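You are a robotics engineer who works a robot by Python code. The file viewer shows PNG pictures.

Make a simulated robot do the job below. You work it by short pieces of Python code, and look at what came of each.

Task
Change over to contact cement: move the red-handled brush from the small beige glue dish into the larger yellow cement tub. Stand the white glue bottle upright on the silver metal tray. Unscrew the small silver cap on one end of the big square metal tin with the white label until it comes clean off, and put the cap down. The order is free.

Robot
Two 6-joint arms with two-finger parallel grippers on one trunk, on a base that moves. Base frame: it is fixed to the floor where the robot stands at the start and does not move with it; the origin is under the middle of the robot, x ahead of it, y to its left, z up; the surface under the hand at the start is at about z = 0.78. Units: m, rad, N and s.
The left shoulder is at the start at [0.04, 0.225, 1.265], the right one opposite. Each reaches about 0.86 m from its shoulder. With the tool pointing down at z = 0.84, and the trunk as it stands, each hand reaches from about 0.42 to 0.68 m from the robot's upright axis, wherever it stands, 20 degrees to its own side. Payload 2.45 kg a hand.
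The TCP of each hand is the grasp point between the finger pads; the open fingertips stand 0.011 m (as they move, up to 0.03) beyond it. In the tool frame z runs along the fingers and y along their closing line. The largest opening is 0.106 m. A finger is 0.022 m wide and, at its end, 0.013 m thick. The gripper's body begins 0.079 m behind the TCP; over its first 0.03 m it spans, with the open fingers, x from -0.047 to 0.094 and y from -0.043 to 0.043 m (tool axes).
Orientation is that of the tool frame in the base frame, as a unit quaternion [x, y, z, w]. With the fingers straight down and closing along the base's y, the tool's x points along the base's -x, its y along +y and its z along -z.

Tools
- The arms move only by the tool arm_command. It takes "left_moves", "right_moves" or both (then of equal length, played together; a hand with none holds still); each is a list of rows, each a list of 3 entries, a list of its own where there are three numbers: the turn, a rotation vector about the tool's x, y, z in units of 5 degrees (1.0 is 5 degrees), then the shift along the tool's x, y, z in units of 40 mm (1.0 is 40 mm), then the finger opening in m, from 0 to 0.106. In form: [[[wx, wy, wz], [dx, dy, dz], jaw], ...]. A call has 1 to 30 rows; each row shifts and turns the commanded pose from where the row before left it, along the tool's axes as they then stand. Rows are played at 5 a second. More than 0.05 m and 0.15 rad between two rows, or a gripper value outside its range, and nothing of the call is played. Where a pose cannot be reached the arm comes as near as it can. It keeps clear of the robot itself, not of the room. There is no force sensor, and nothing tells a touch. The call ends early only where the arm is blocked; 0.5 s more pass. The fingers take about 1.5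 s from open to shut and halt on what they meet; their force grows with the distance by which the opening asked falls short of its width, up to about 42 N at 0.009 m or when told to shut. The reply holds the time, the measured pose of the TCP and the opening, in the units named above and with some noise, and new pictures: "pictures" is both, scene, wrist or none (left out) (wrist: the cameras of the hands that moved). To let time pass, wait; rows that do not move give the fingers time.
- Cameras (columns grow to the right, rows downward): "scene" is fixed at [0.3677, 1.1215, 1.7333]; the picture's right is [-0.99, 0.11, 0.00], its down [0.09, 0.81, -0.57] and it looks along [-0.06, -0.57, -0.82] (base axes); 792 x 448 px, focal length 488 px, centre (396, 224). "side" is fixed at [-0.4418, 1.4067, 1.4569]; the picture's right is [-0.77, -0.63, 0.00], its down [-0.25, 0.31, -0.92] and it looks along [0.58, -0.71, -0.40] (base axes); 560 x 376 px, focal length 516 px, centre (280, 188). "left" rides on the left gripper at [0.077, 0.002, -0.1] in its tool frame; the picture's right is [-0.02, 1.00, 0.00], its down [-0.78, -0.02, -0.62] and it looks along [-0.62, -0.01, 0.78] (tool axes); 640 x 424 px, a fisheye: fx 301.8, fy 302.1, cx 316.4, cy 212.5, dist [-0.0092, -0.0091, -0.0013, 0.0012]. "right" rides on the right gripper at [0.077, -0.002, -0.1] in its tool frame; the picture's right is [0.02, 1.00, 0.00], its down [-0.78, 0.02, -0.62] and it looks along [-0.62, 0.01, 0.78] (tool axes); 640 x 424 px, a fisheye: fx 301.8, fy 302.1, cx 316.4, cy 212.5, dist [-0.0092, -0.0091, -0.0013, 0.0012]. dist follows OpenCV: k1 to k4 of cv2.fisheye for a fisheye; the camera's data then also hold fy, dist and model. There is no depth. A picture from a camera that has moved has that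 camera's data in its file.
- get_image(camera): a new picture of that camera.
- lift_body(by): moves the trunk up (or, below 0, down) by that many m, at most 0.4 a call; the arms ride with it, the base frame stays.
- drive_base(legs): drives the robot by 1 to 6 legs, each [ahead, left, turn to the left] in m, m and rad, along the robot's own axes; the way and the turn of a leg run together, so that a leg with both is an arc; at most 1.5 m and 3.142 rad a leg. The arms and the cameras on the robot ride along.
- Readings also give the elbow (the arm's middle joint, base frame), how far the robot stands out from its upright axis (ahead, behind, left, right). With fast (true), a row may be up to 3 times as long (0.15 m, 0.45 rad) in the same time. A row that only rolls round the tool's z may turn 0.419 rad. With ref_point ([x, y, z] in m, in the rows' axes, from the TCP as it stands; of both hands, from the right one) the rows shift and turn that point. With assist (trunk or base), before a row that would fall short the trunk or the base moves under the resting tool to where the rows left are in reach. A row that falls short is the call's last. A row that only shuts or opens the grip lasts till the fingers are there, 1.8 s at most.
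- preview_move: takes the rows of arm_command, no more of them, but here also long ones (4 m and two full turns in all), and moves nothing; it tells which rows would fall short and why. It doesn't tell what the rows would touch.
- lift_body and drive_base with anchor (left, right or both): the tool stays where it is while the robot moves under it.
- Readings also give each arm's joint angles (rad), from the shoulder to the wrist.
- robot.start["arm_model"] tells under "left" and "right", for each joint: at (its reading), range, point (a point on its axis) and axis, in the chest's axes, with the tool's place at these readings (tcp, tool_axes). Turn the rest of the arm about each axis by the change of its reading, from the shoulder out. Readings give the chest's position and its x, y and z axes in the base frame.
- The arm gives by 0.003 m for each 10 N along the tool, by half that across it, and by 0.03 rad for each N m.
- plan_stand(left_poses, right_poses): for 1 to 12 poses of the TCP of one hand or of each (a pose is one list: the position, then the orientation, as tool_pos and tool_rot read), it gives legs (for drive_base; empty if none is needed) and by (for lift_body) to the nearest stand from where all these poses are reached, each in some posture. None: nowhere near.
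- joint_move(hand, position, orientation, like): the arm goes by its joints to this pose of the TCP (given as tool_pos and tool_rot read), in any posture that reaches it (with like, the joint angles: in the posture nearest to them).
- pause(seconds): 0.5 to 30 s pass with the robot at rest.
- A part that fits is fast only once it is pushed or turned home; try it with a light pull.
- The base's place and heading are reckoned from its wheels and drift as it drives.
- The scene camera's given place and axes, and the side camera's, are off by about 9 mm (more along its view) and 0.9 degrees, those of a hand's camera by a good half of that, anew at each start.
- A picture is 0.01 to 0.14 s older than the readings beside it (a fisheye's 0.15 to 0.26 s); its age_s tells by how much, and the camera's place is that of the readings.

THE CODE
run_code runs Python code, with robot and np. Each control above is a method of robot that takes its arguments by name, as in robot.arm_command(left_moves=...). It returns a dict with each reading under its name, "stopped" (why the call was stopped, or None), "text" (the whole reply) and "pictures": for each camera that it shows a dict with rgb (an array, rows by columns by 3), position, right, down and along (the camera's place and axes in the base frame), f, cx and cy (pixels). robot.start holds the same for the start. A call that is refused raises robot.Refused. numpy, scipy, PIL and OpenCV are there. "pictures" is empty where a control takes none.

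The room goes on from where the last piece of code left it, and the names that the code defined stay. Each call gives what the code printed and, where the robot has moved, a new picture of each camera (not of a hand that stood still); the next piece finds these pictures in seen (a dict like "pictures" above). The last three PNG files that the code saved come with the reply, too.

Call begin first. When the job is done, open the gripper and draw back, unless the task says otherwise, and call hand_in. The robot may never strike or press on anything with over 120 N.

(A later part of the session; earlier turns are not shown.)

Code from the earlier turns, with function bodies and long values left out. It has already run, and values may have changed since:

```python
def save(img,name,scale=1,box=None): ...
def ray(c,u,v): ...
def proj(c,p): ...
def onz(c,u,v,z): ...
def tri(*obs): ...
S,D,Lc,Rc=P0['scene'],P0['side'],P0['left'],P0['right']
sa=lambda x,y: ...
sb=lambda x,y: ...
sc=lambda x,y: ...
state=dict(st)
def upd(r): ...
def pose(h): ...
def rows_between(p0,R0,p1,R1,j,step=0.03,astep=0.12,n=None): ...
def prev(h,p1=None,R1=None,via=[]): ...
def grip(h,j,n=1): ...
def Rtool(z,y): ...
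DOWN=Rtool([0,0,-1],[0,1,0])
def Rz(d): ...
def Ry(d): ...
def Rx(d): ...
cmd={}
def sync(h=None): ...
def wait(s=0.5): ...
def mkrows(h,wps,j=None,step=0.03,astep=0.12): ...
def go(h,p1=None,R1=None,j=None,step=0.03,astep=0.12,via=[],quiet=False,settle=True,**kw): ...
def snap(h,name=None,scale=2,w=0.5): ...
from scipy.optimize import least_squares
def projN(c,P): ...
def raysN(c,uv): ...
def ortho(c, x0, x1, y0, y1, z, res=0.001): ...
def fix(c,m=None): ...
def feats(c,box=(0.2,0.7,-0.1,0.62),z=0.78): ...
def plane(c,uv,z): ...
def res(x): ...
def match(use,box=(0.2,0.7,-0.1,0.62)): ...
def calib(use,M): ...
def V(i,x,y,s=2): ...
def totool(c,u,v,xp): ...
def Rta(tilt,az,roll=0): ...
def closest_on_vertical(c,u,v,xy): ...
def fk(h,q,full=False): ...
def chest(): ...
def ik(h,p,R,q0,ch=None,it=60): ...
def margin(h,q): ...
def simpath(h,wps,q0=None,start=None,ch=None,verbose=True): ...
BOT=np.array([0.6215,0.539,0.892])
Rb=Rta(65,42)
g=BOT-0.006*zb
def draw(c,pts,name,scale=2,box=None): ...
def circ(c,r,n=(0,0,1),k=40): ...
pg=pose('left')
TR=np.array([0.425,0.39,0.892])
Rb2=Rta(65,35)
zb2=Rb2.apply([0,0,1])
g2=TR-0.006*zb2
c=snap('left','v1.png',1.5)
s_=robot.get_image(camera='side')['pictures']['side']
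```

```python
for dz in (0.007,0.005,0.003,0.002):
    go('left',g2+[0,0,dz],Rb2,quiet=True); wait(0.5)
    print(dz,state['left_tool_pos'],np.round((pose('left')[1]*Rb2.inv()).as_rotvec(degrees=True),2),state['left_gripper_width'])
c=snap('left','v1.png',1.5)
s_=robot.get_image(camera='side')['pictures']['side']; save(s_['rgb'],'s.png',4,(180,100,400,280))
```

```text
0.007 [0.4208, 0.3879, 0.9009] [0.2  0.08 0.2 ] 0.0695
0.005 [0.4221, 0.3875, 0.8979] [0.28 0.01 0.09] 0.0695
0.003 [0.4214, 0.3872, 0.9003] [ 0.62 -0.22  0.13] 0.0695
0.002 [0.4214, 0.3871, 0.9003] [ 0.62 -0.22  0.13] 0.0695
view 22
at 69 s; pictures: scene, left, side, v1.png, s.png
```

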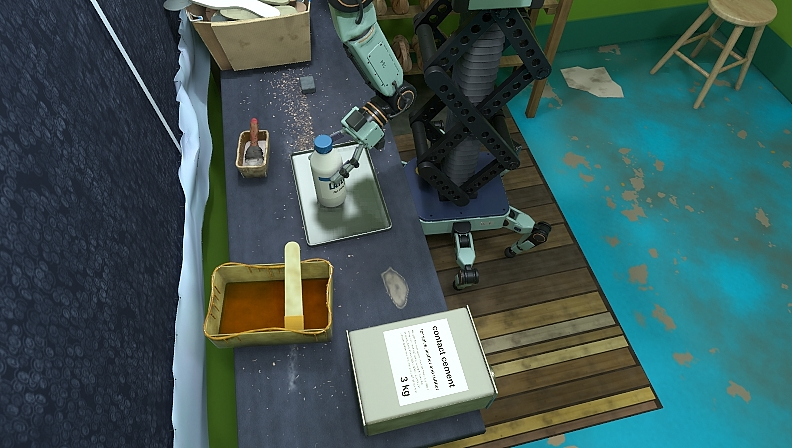

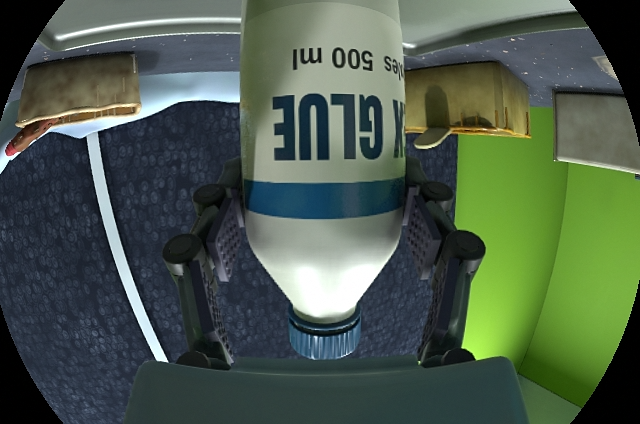

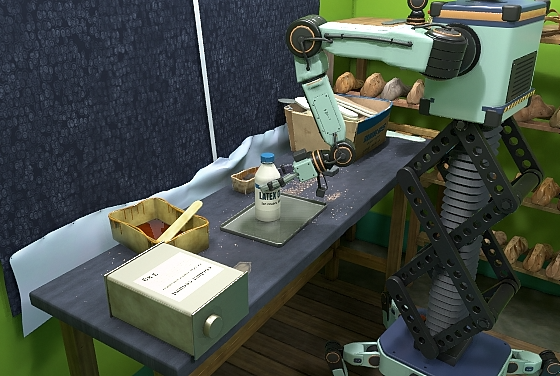

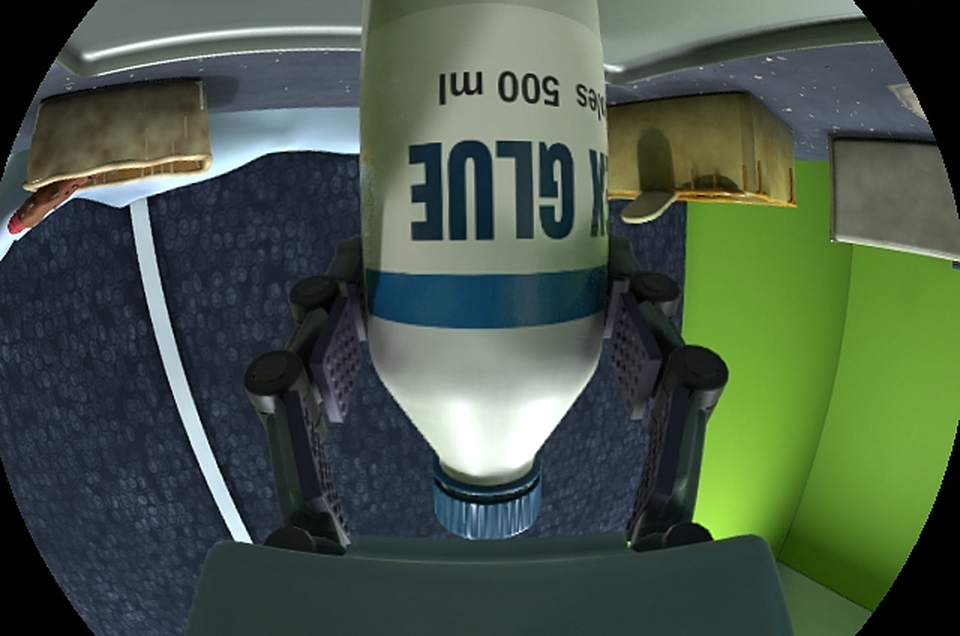

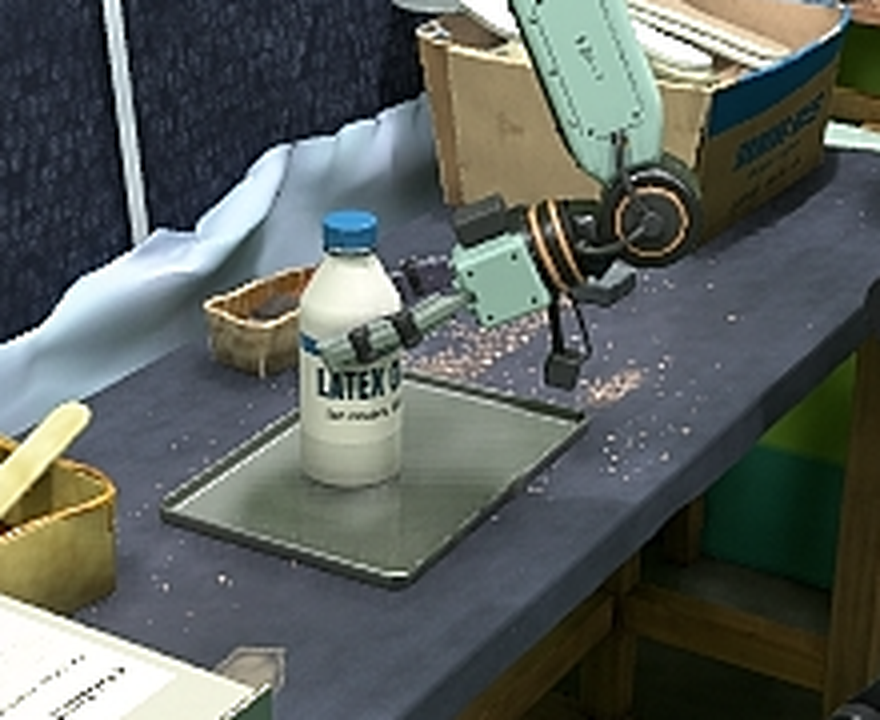

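```python
grip('left',0.075); grip('left',0.106); wait(0.5); print(state['left_tool_pos'])
p=cmd['left'][0]
o=simpath('left',[(p-0.03*zb2,Rb2),(p-0.03*zb2+[0,0,0.06],Rb2),([0.42,0.385,1.06],Rta(55,35)),([0.52,0.40,1.12],Rta(50,30))])
go('left',p-0.03*zb2,Rb2,step=0.01); c=snap('left','v1.png',1.5)
```

```text
jaw 0.0749 None
jaw 0.1058 None
[0.4219, 0.3867, 0.8962]
[1.75 0.23 0.   2.25 0.37 1.62 0.15] margin 0.27 err 0.0000 min|j6| 1.58 maxstep 0.06
[1.96 0.31 0.   2.41 0.34 1.61 0.05] margin 0.11 err 0.0000 min|j6| 1.61 maxstep 0.07
[ 2.54  0.73  0.    2.51  0.45  1.25 -0.59] margin -0.00 err 0.0000 min|j6| 1.25 maxstep 0.12
[ 2.69  0.58  0.    2.18  0.79  0.74 -0.92] margin 0.04 err 0.0000 min|j6| 0.74 maxstep 0.07
left at [0.3992 0.3716 0.9073] err [ 0.9  0.3 -1.9] mm 0.65 deg; jaw 0.1058
view 23
at 72 s; pictures: scene, left, side, v1.png
```

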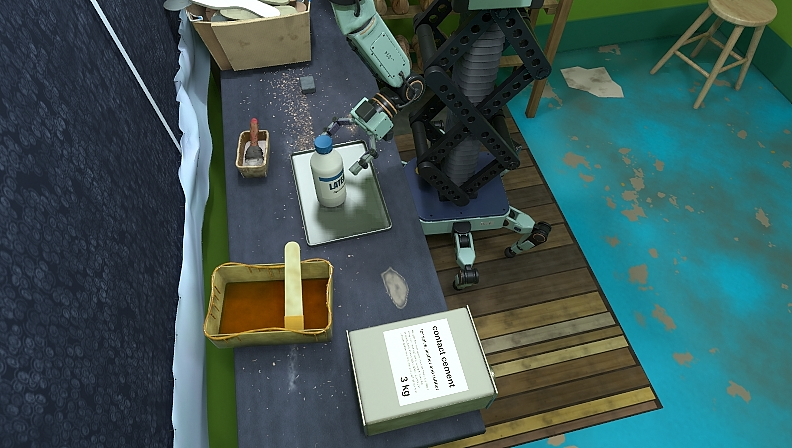

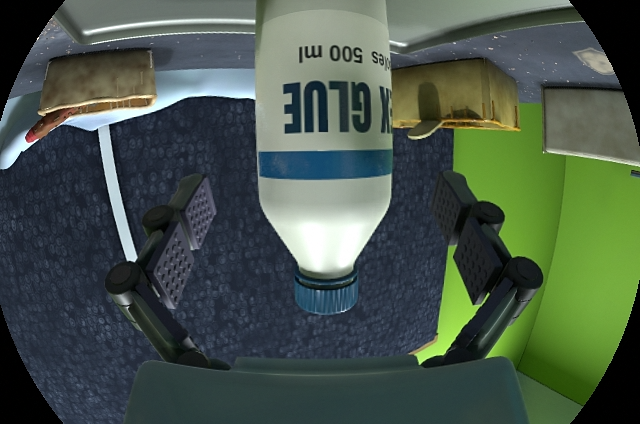

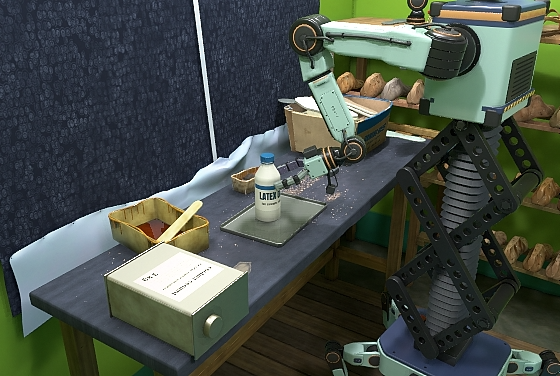

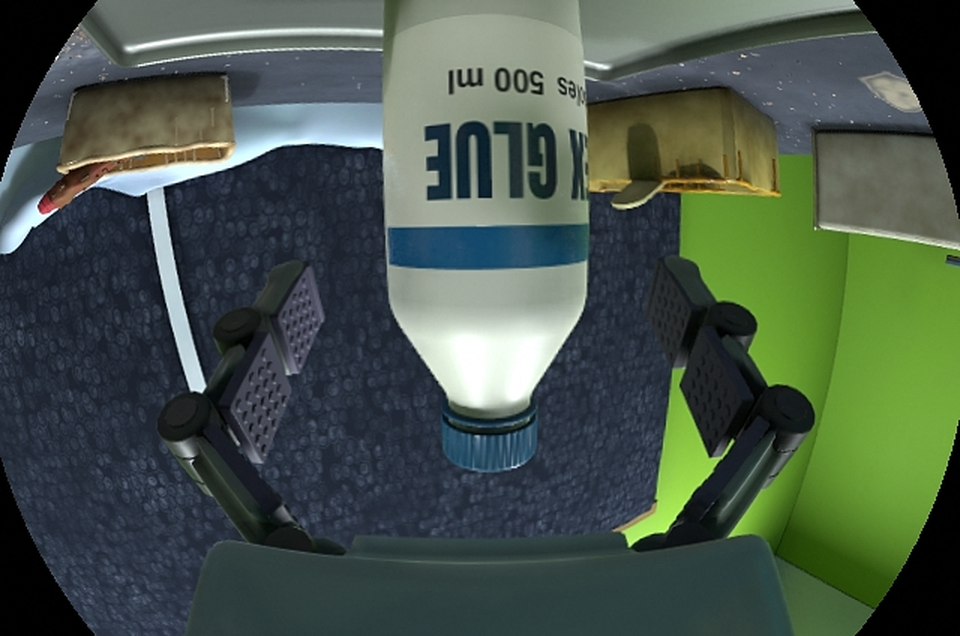

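```python
p=cmd['left'][0]
wps=[(p+[0,0,0.06],Rb2),([0.42,0.385,1.02],Rta(52,35)),([0.46,0.39,1.09],Rta(48,32)),([0.53,0.33,1.12],Rta(45,20))]
o=simpath('left',wps)
assert min(x[1] for x in o)>0.03
go('left',*wps[-1],via=wps[:-1],step=0.025)
print(state['left_joint angles'])
Rbr=Rz(-92.5)*DOWN
q,e=ik('left',[0.58,0.20,1.08],Rbr,[2.1,0,0,1.3,0,-0.8,-1.6]); print(q,e)
simpath('left',[([0.56,0.23,1.10],Rta(40,0)),([0.56,0.225,1.10],Rta(0,0))])
```

```text
[1.96 0.31 0.   2.41 0.34 1.61 0.05] margin 0.11 err 0.0000 min|j6| 1.61 maxstep 0.07
[ 2.41  0.67  0.    2.46  0.41  1.2  -0.48] margin 0.05 err 0.0000 min|j6| 1.20 maxstep 0.15
[ 2.72  0.73  0.    2.37  0.71  0.94 -0.89] margin 0.06 err 0.0000 min|j6| 0.94 maxstep 0.09
[ 2.68  0.32  0.    2.18  0.81  0.48 -0.81] margin 0.17 err 0.0000 min|j6| 0.48 maxstep 0.09
left at [0.5287 0.3303 1.117 ] err [-1.3  0.3 -3. ] mm 0.59 deg; jaw 0.1058
[2.672, 0.304, 0.0, 2.18, 0.794, 0.487, -0.794]
[ 2.2816 -0.058   0.      1.3242  0.0458 -0.9573 -1.5967] 1.6523162683619895e-07
[ 2.58  0.02  0.    2.06  0.05  0.18 -0.07] margin 0.30 err 0.0000 min|j6| 0.18 maxstep 0.22
[ 2.37  0.    0.    1.43  3.14  0.94 -3.14] margin -0.28 err 0.0000 min|j6| 0.01 maxstep 1.93
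at 76 s; pictures: scene, left, side
```

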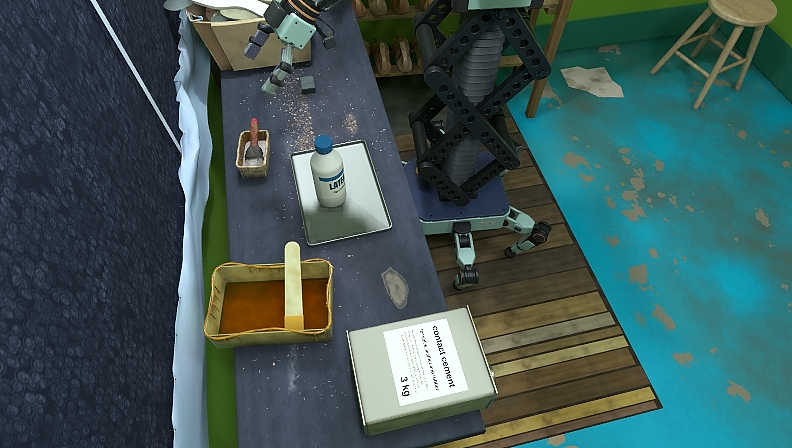

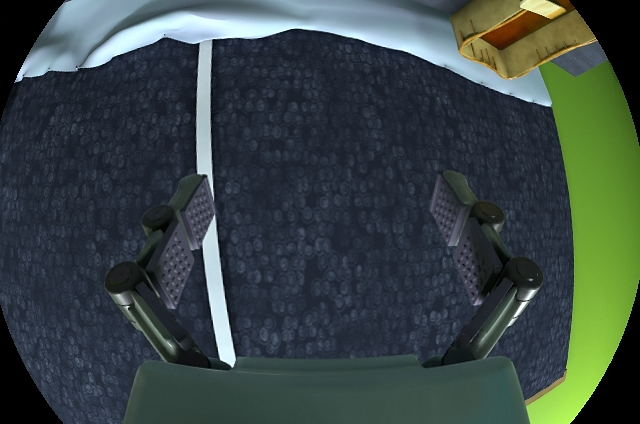

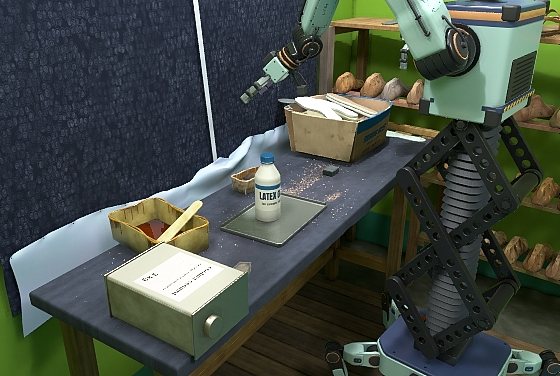

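```python
Rg=Rz(-2.8)*Rx(15)*Rz(90)*DOWN; zg=Rg.apply([0,0,1]); print(Rg.as_matrix())
H=np.array([0.6105,0.1885,0.8462]); gb=H-0.017*zg
p0=np.array([0.58,0.22,1.10])
q,e=ik('left',p0,Rg,[2.1,0,0,1.3,0,-0.8,1.6]); print(q,e)
o=simpath('left',[(gb-0.07*zg,Rg),(gb,Rg),(gb+[0,0,0.12],Rg)],q0=q,start=(p0,Rg))
r=upd(robot.joint_move(hand='left',position=list(map(float,p0)),orientation=list(map(float,Rg.as_quat())),like=list(map(float,q)))); print(r['stopped'],state['left_joint angles'],pose('left')[0])
wait(0.5); sync('left')
go('left',gb-0.06*zg,Rg,j=0.04); c=snap('left')
ball=np.array([0.6102,0.183,0.8491]); bend=np.array([0.616,0.300,0.789])
axis=ball+np.linspace(0,1,20)[:,None]*(bend-ball)
draw(c,axis,'v1.png',4,(200,80,440,320))
```

```text
[[-0.0472 -0.9988  0.0126]
 [-0.9648  0.0488  0.2585]
 [-0.2588  0.     -0.9659]]
[ 2.3063 -0.1414  0.      1.3182 -0.198  -1.0071  1.7346] 4.762642660468278e-06
[ 1.85 -0.22  0.    0.99 -0.25 -0.91  1.89] margin 0.18 err 0.0000 min|j6| 0.91 maxstep 0.05
[ 1.67 -0.18  0.    0.86 -0.32 -0.87  1.91] margin 0.19 err 0.0000 min|j6| 0.87 maxstep 0.05
[ 1.98 -0.19  0.    1.08 -0.23 -0.95  1.84] margin 0.21 err 0.0000 min|j6| 0.87 maxstep 0.05
None [2.306, -0.143, 0.0, 1.318, -0.199, -1.009, 1.737] [0.5797 0.2186 1.0999]
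left at [0.6094 0.1693 0.9218] err [-0.1  0.7  1.2] mm 0.31 deg; jaw 0.0404
view 24
at 83 s; pictures: scene, left, side, v1.png
```

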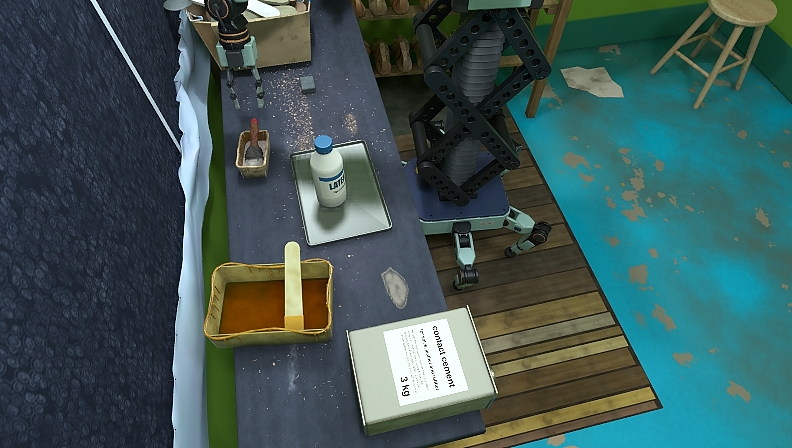

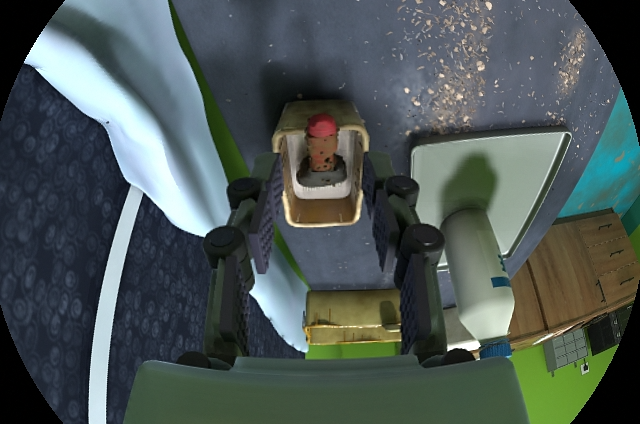

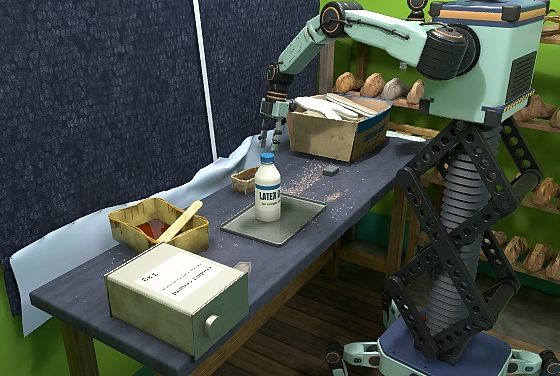

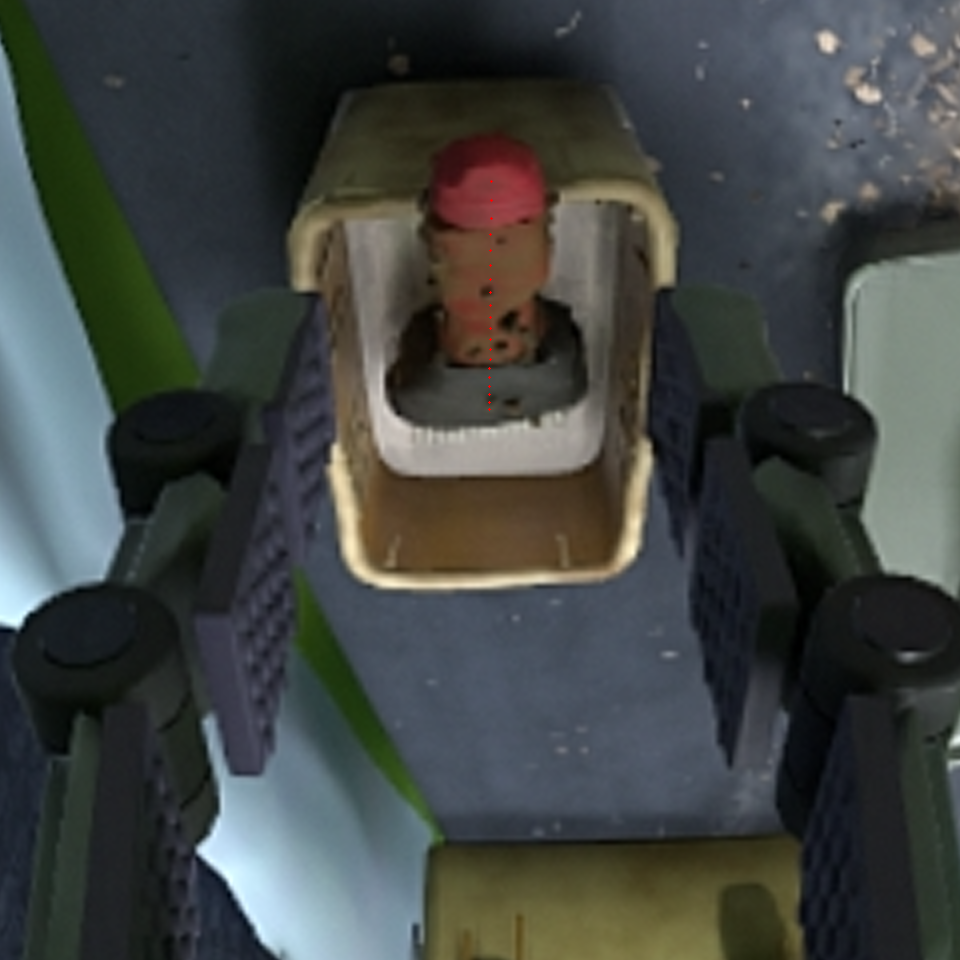

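```python
go('left',gb,Rg,step=0.01); c=snap('left')
draw(c,axis,'v1.png',4,(200,100,440,340))
s_=robot.get_image(camera='side')['pictures']['side']; save(s_['rgb'],'s.png',8,(215,120,315,210))
```

```text
left at [0.6108 0.1831 0.8629] err [ 0.5 -1.   0.3] mm 0.31 deg; jaw 0.0404
view 25
at 85 s; pictures: scene, left, side, v1.png, s.png
```

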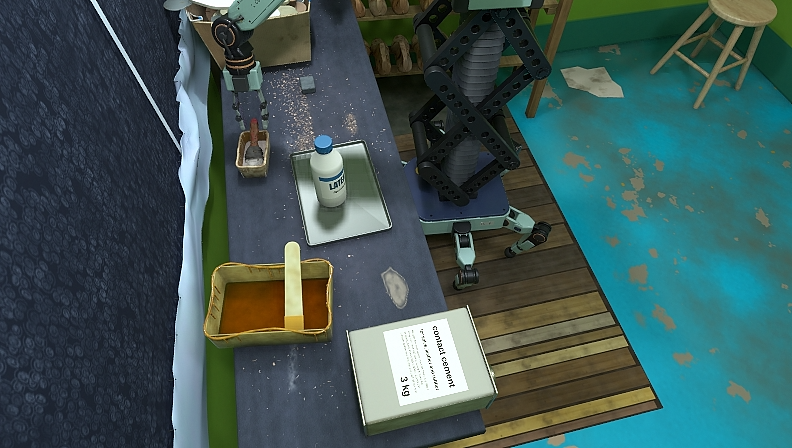

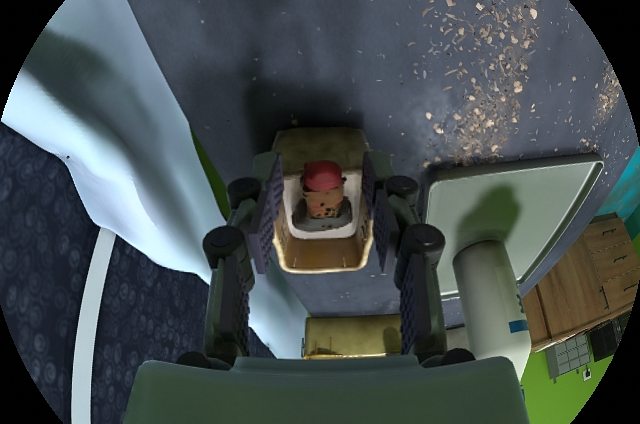

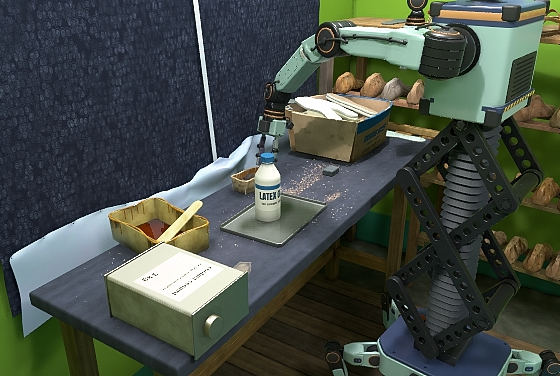

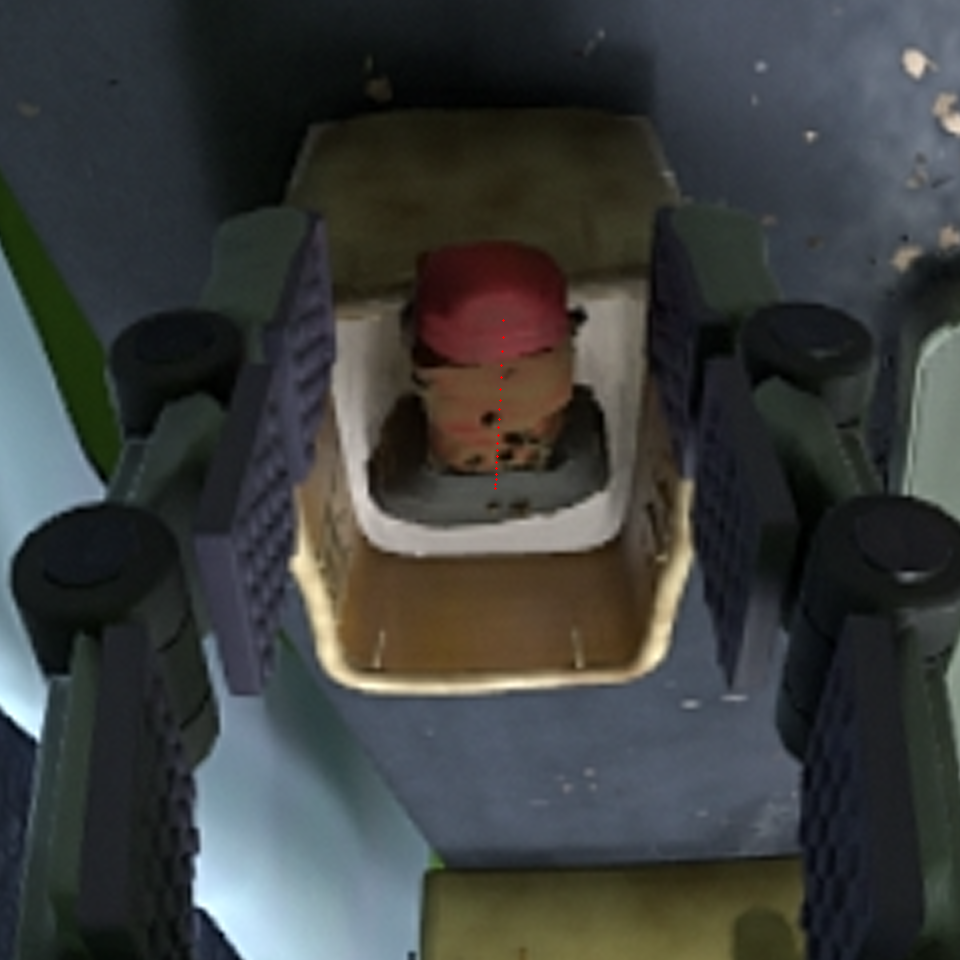

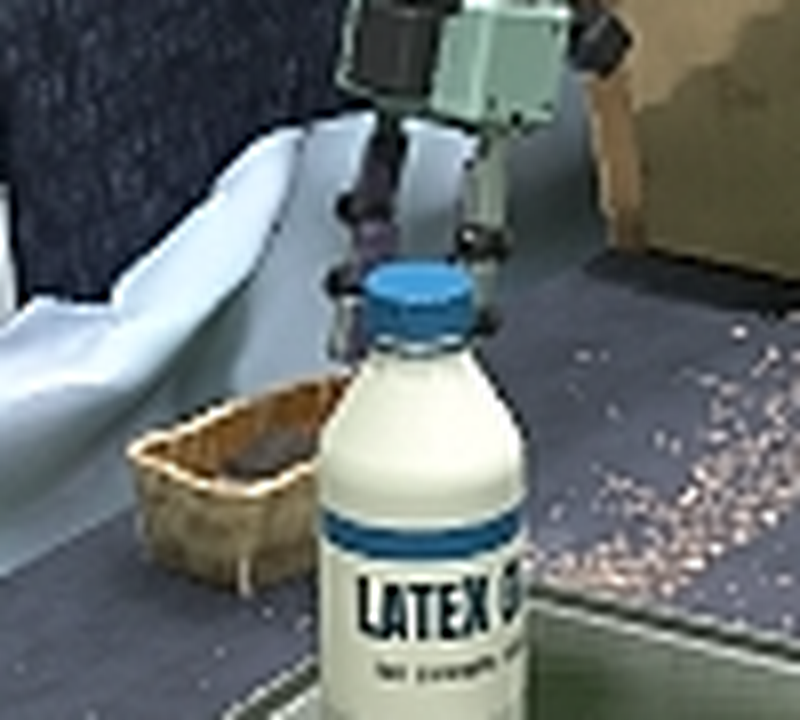

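```python
gb2=gb+[0,0.002,-0.0005]
go('left',gb2,Rg)
grip('left',0.026); grip('left',0.0); c=snap('left'); save(c['rgb'],'v1.png',3,(200,100,440,340))
pgb=pose('left'); print(pgb[0])
go('left',gb2+[0,0,0.03],Rg,step=0.008); c=snap('left'); save(c['rgb'],'v2.png',3,(200,100,440,340))
s_=robot.get_image(camera='scene')['pictures']['scene']; save(s_['rgb'],'s.png',7,(200,70,320,190))
```

```text
left at [0.6112 0.1851 0.8634] err [ 0.9 -1.   1.3] mm 0.31 deg; jaw 0.0404
jaw 0.0265 None
jaw 0.0216 None
view 26
[0.6113 0.1853 0.8632]
left at [0.6103 0.1868 0.8925] err [0.  0.7 0.4] mm 0.31 deg; jaw 0.0216
view 27
at 90 s; pictures: scene, left, side, v1.png, v2.png, s.png
```

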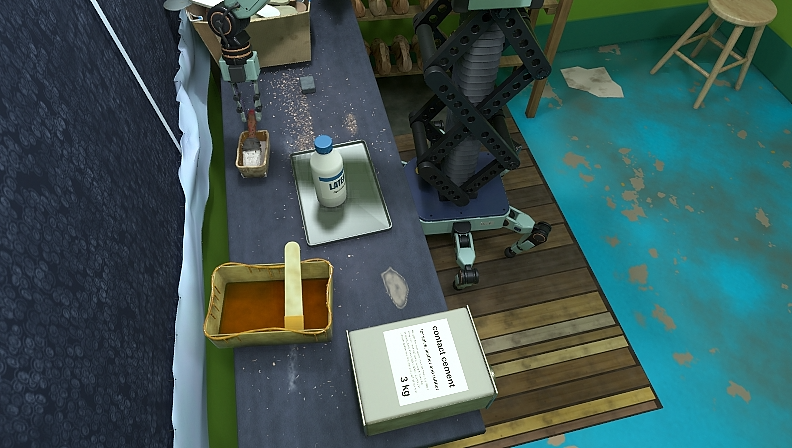

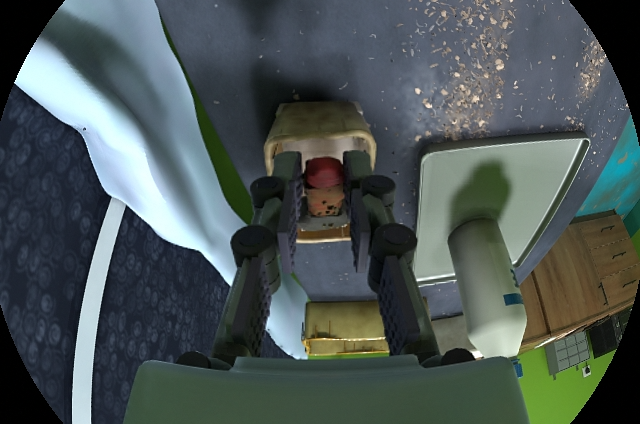

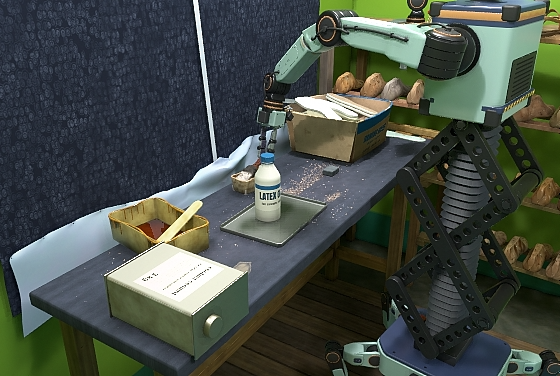

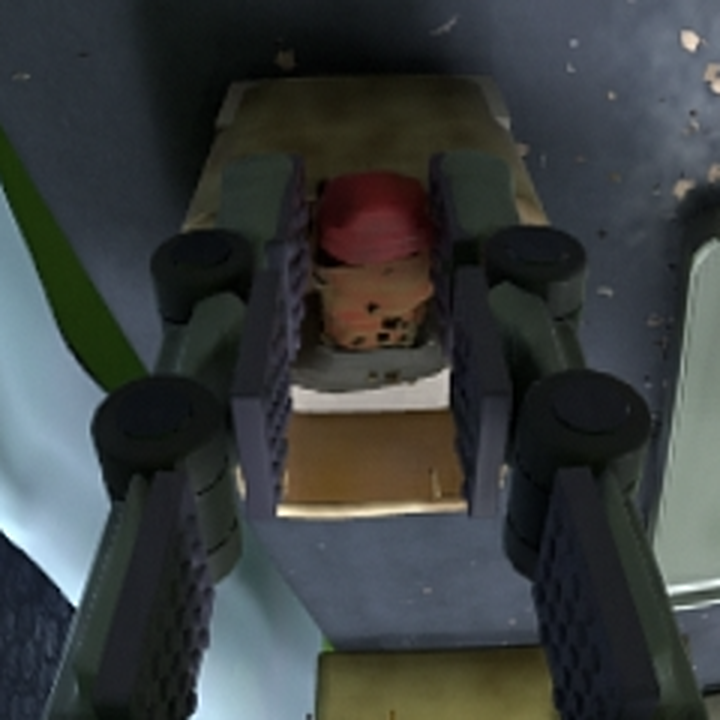

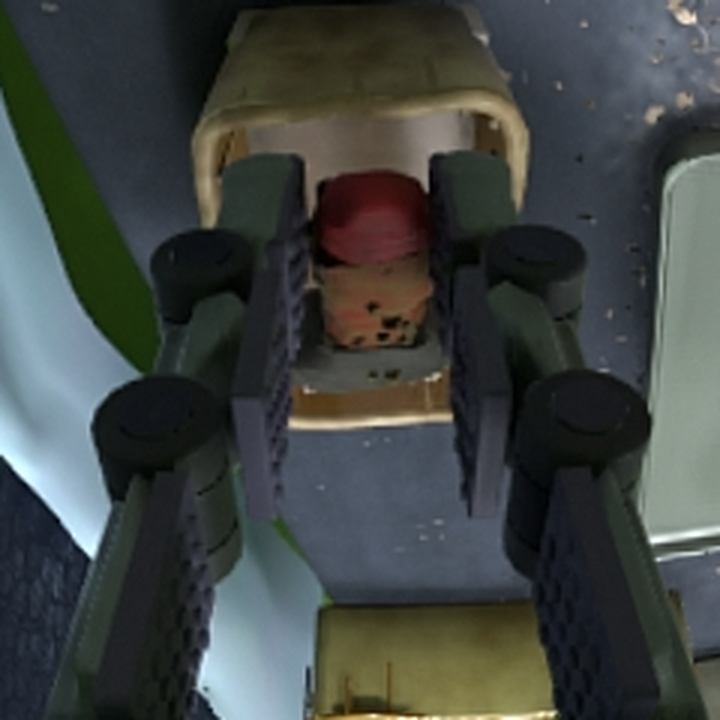

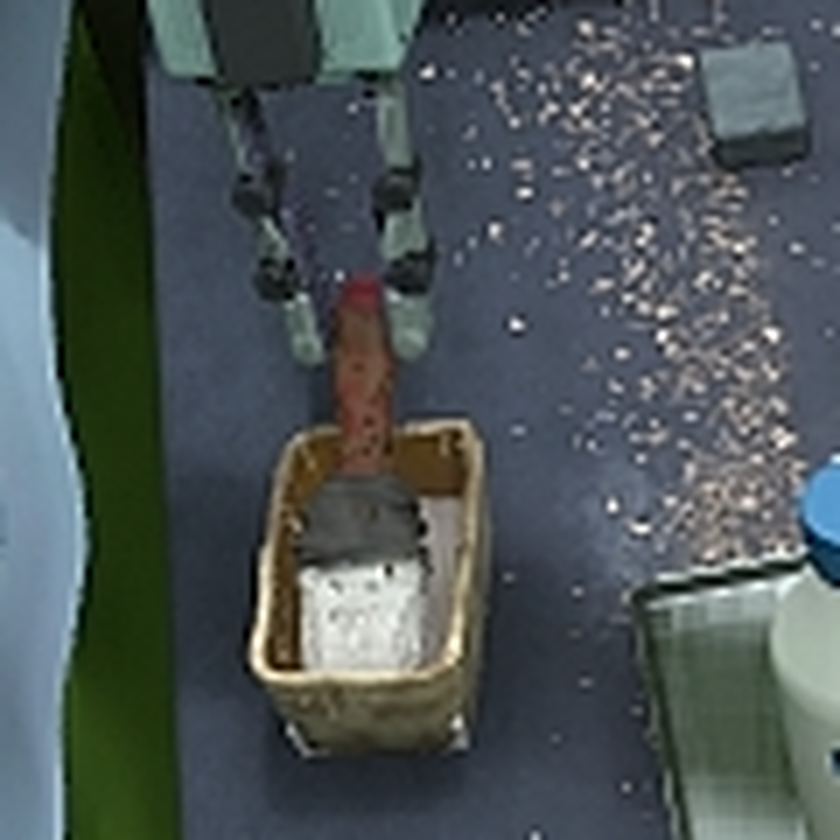

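```python
go('left',gb2+[0,0,0.13],Rg,step=0.015); wait(2.0); c=snap('left'); save(c['rgb'],'v2.png',3,(200,100,440,340))
s1=robot.get_image(camera='scene')['pictures']['scene']; save(s1['rgb'],'s.png',7,(190,40,320,190))
s2=robot.get_image(camera='side')['pictures']['side']; save(s2['rgb'],'s2.png',8,(205,90,315,200))
print(pose('left')[0])
```

```text
left at [0.6115 0.1877 0.9927] err [1.2 1.6 0.6] mm 0.31 deg; jaw 0.0216
view 28
[0.6116 0.1878 0.9927]
at 94 s; pictures: scene, left, side, v2.png, s.png, s2.png
```

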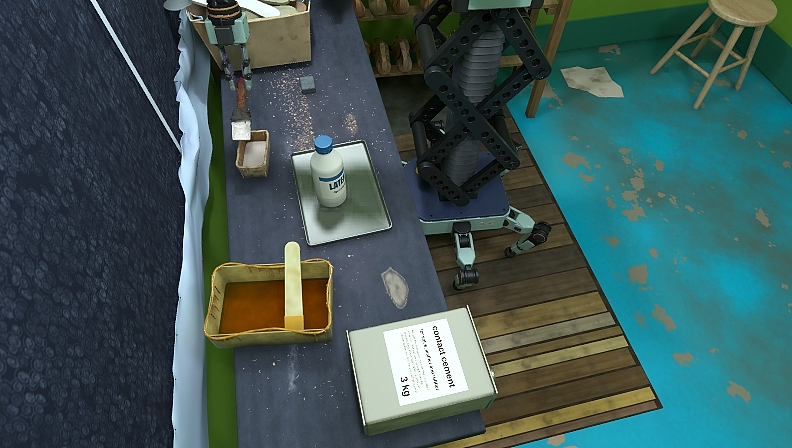

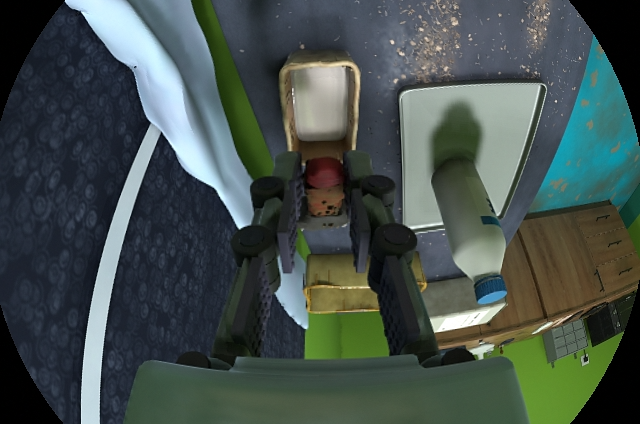

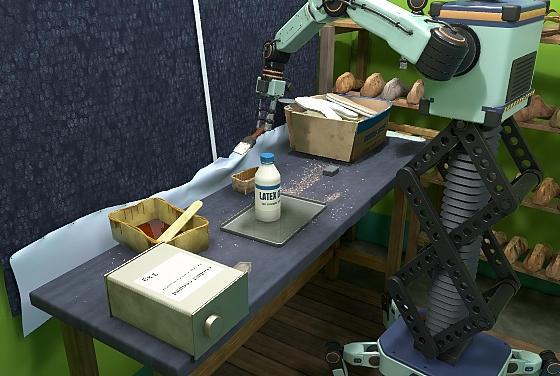

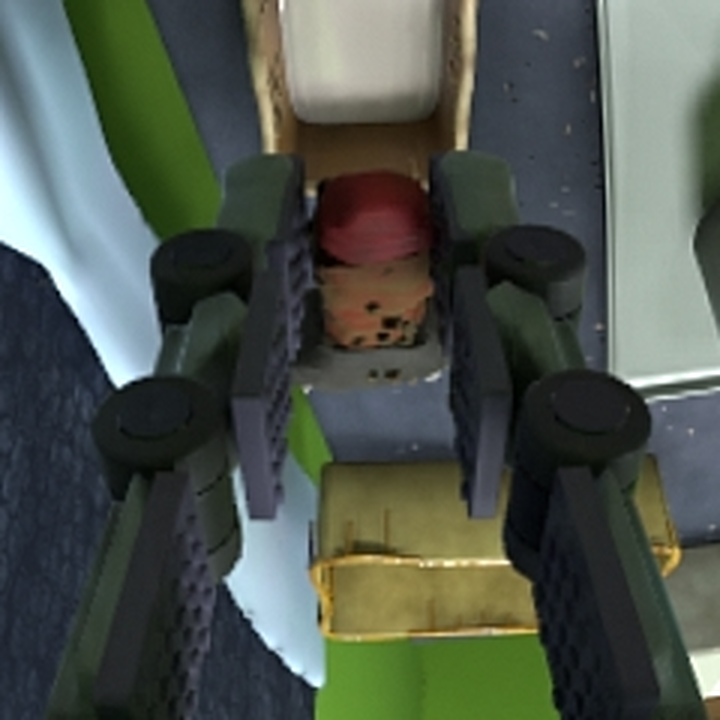

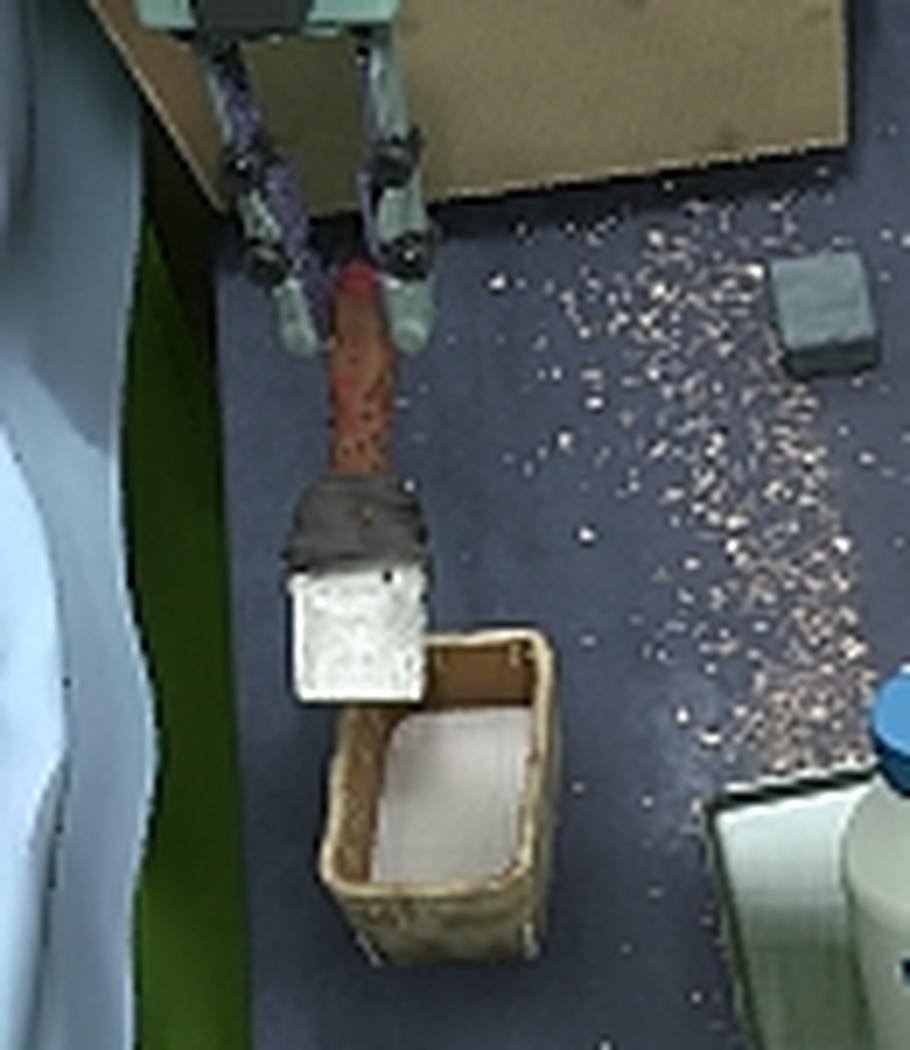

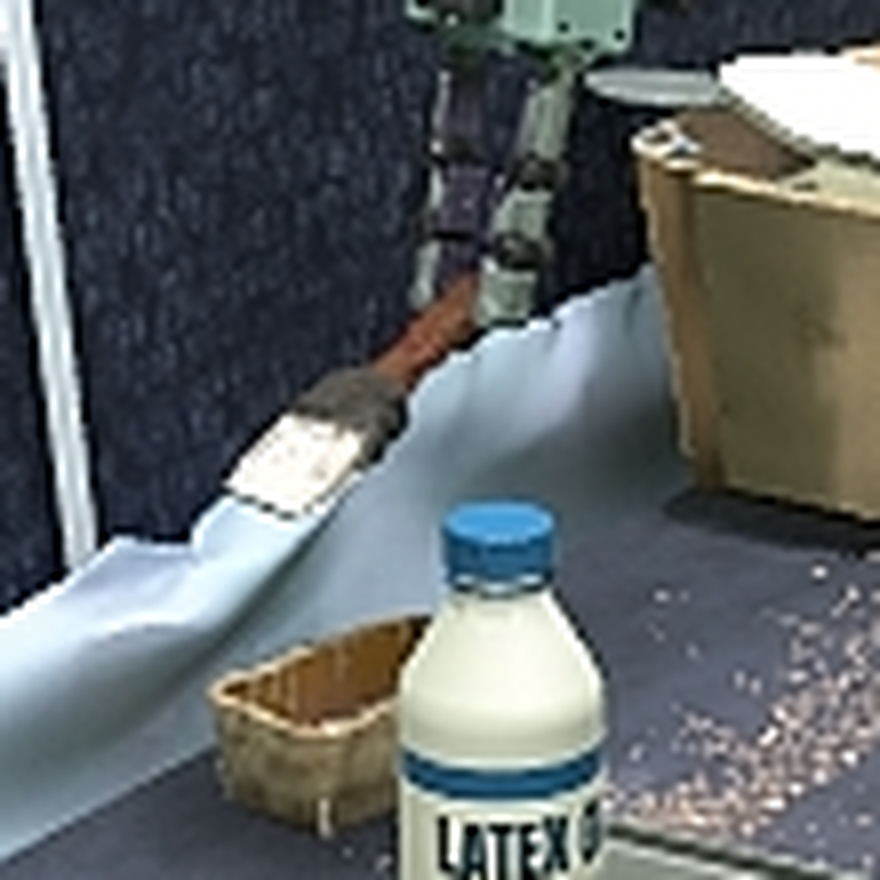

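```python
KP=np.array([[0.6208,0.5397,0.9687],[0.5272,0.2518,0.789],[0.339,0.2225,0.791],[0.4826,0.5319,0.791],[0.5069,0.5751,0.8749],[0.6102,0.183,0.8491],[0.4311,0.6139,0.8605],[0.4389,0.7613,0.8514]])
US=np.array([sa(*p)[1:] for p in [(133,377),(334,226),(553,183),(387,497),(337,486),(222,124),(452,545),(450,745)]])
UD=np.array([sb(*p)[1:] for p in [(417,124),(744,252),(934,292),(561,379),(494,287),(723,151),(518,355),(335,430)]])
def calfix(c,P,U):
    f=lambda m:np.r_[(projN(fix(c,m),P)-U).ravel()/0.7,m[:3]/0.009,m[3:]/0.015]
    s=least_squares(f,np.zeros(6),x_scale=0.01); print(s.x[:3]*1000,np.degrees(s.x[3:]),np.round(s.fun[:-6]*0.7,1)); return fix(c,s.x)
S2=calfix(S,KP,US); D2=calfix(D,KP,UD)
tp=pose('left')[0]
be,e=tri((S2,190+360/7,40+700/7),(D2,205+260/8,90+500/8)); print('bristle end',be,e)
fe,e=tri((S2,190+358/7,40+570/7),(D2,205+325/8,90+425/8)); print('ferrule end',fe,e)
print('in grasp frame',be-tp+pgb[0],fe-tp+pgb[0])
# tub -y rim: overlay candidates on views 15, 16, 17, 28
def rimpts(i,pts): return [V(i,*p) for p in pts]
for uv in [(524,165),(518,220),(508,270),(497,310),(490,340)]:
    print(uv,[onz(*V(15,*uv),z) for z in (0.855,0.862)])
for uv in [(745,150),(800,150),(870,145),(930,143)]:
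    print('v17',uv,[onz(*V(17,*uv),z) for z in (0.85,0.855,0.862)])
```

```text
[3.3456 9.4374 3.8241] [-0.581   0.7248 -0.3897] [ 0.3  0.4 -0.2 -0.2 -0.7  0.3  0.5 -0.1 -0.   0.8  0.5 -0.2  0.  -2.2 -0.4  1.2]
[15.4923  6.5448 11.5201] [ 0.3439 -0.3825 -0.4572] [-0.5 -0.   0.2  0.2  0.1  1.5 -1.7 -1.2 -2.2 -0.2  0.7 -0.5  0.  -1.3  3.3  1.6]
bristle end [0.6168 0.3151 0.918 ] [0.0005, 0.0005]
ferrule end [0.6146 0.2797 0.9403] [0.0, 0.0]
in grasp frame [0.6165 0.3126 0.7885] [0.6143 0.2772 0.8108]
(524, 165) [array([0.5245, 0.6144, 0.855 ]), array([0.5213, 0.6153, 0.862 ])]
(518, 220) [array([0.555 , 0.6135, 0.855 ]), array([0.5511, 0.6144, 0.862 ])]
(508, 270) [array([0.5859, 0.6098, 0.855 ]), array([0.5811, 0.6107, 0.862 ])]
(497, 310) [array([0.6135, 0.6044, 0.855 ]), array([0.608 , 0.6055, 0.862 ])]
(490, 340) [array([0.6361, 0.6006, 0.855 ]), array([0.63  , 0.6018, 0.862 ])]
v17 (745, 150) [array([0.6291, 0.6136, 0.85  ]), array([0.6156, 0.5962, 0.855 ]), array([0.5966, 0.5719, 0.862 ])]
v17 (800, 150) [array([0.6072, 0.6283, 0.85  ]), array([0.5953, 0.6098, 0.855 ]), array([0.5786, 0.584 , 0.862 ])]
v17 (870, 145) [array([0.572 , 0.6334, 0.85  ]), array([0.5628, 0.6145, 0.855 ]), array([0.5498, 0.5881, 0.862 ])]
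v17 (930, 143) [array([0.5441, 0.638 , 0.85  ]), array([0.5369, 0.6187, 0.855 ]), array([0.5269, 0.5918, 0.862 ])]
at 94 s; pictures: none, as the robot has not moved
```

```python
def ony(c,u,v,y):
    o,d=ray(c,u,v); return o+d*(y-o[1])/d[1]
for y in (0.08,0.12): print('scissor front',ony(D2,992/2.5,438/2.5,y), 'back',ony(D2,1345/2.5,470/2.5,y))
print('table edge',onz(S2,*sa(915,1055)[1:],0.78),onz(S2,*sa(805,690)[1:],0.78),onz(S2,*sa(600,40)[1:],0.78))
Rp,pp_=pgb[1],pgb[0]
BE_t=Rp.inv().apply(np.array([0.6165,0.312,0.786])-pp_); BALL_t=Rp.inv().apply(np.array([0.6104,0.183,0.848])-pp_); print(BE_t,BALL_t)
r=upd(robot.drive_base(legs=[[-0.015,0.30,0.0]])); print(r['text']); wait(0.5); sync()
c=snap('left','v1.png')
```

```text
scissor front [0.1921 0.08   0.8817] back [-0.1886  0.08    0.9465]
scissor front [0.1725 0.12   0.899 ] back [-0.1965  0.12    0.9617]
table edge [0.1698 0.9573 0.78  ] [0.196  0.7135 0.78  ] [0.2785 0.0275 0.78  ]
[-0.103   0.0008  0.1069] [0.0061 0.0008 0.0141]
time_s: 99.3
left_tool_pos: [0.5999, 0.4983, 0.9919]
left_tool_rot: [-0.683, 0.719, 0.089, 0.091]
left_gripper_width: 0.0216
left_joint angles: [2.002, -0.185, 0.0, 1.08, -0.216, -0.958, 1.819]
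left_elbow: [0.3329, 0.4759, 1.3714]
right_tool_pos: [0.3648, -0.0376, 1.1272]
right_tool_rot: [0.002, 1.0, 0.0, -0.001]
right_gripper_width: 0.1058
right_joint angles: [2.941, 0.707, 0.0, 2.107, -0.869, -0.984, 0.408]
right_elbow: [0.1027, -0.1279, 1.499]
trunk travel left (down, up): [-0.377, 0.128]
robot x, y, heading: [-0.0097, 0.3106, -0.006]
stands out: [0.66, 0.35, 0.389, 0.513]
chest position: [-0.0127, 0.3127, 1.2646]
chest axes: [[1.0, -0.004, -0.0006], [0.004, 1.0, -0.0004], [0.0006, 0.0004, 1.0]]
view 29
at 100 s; pictures: scene, right, left, side, v1.png
```

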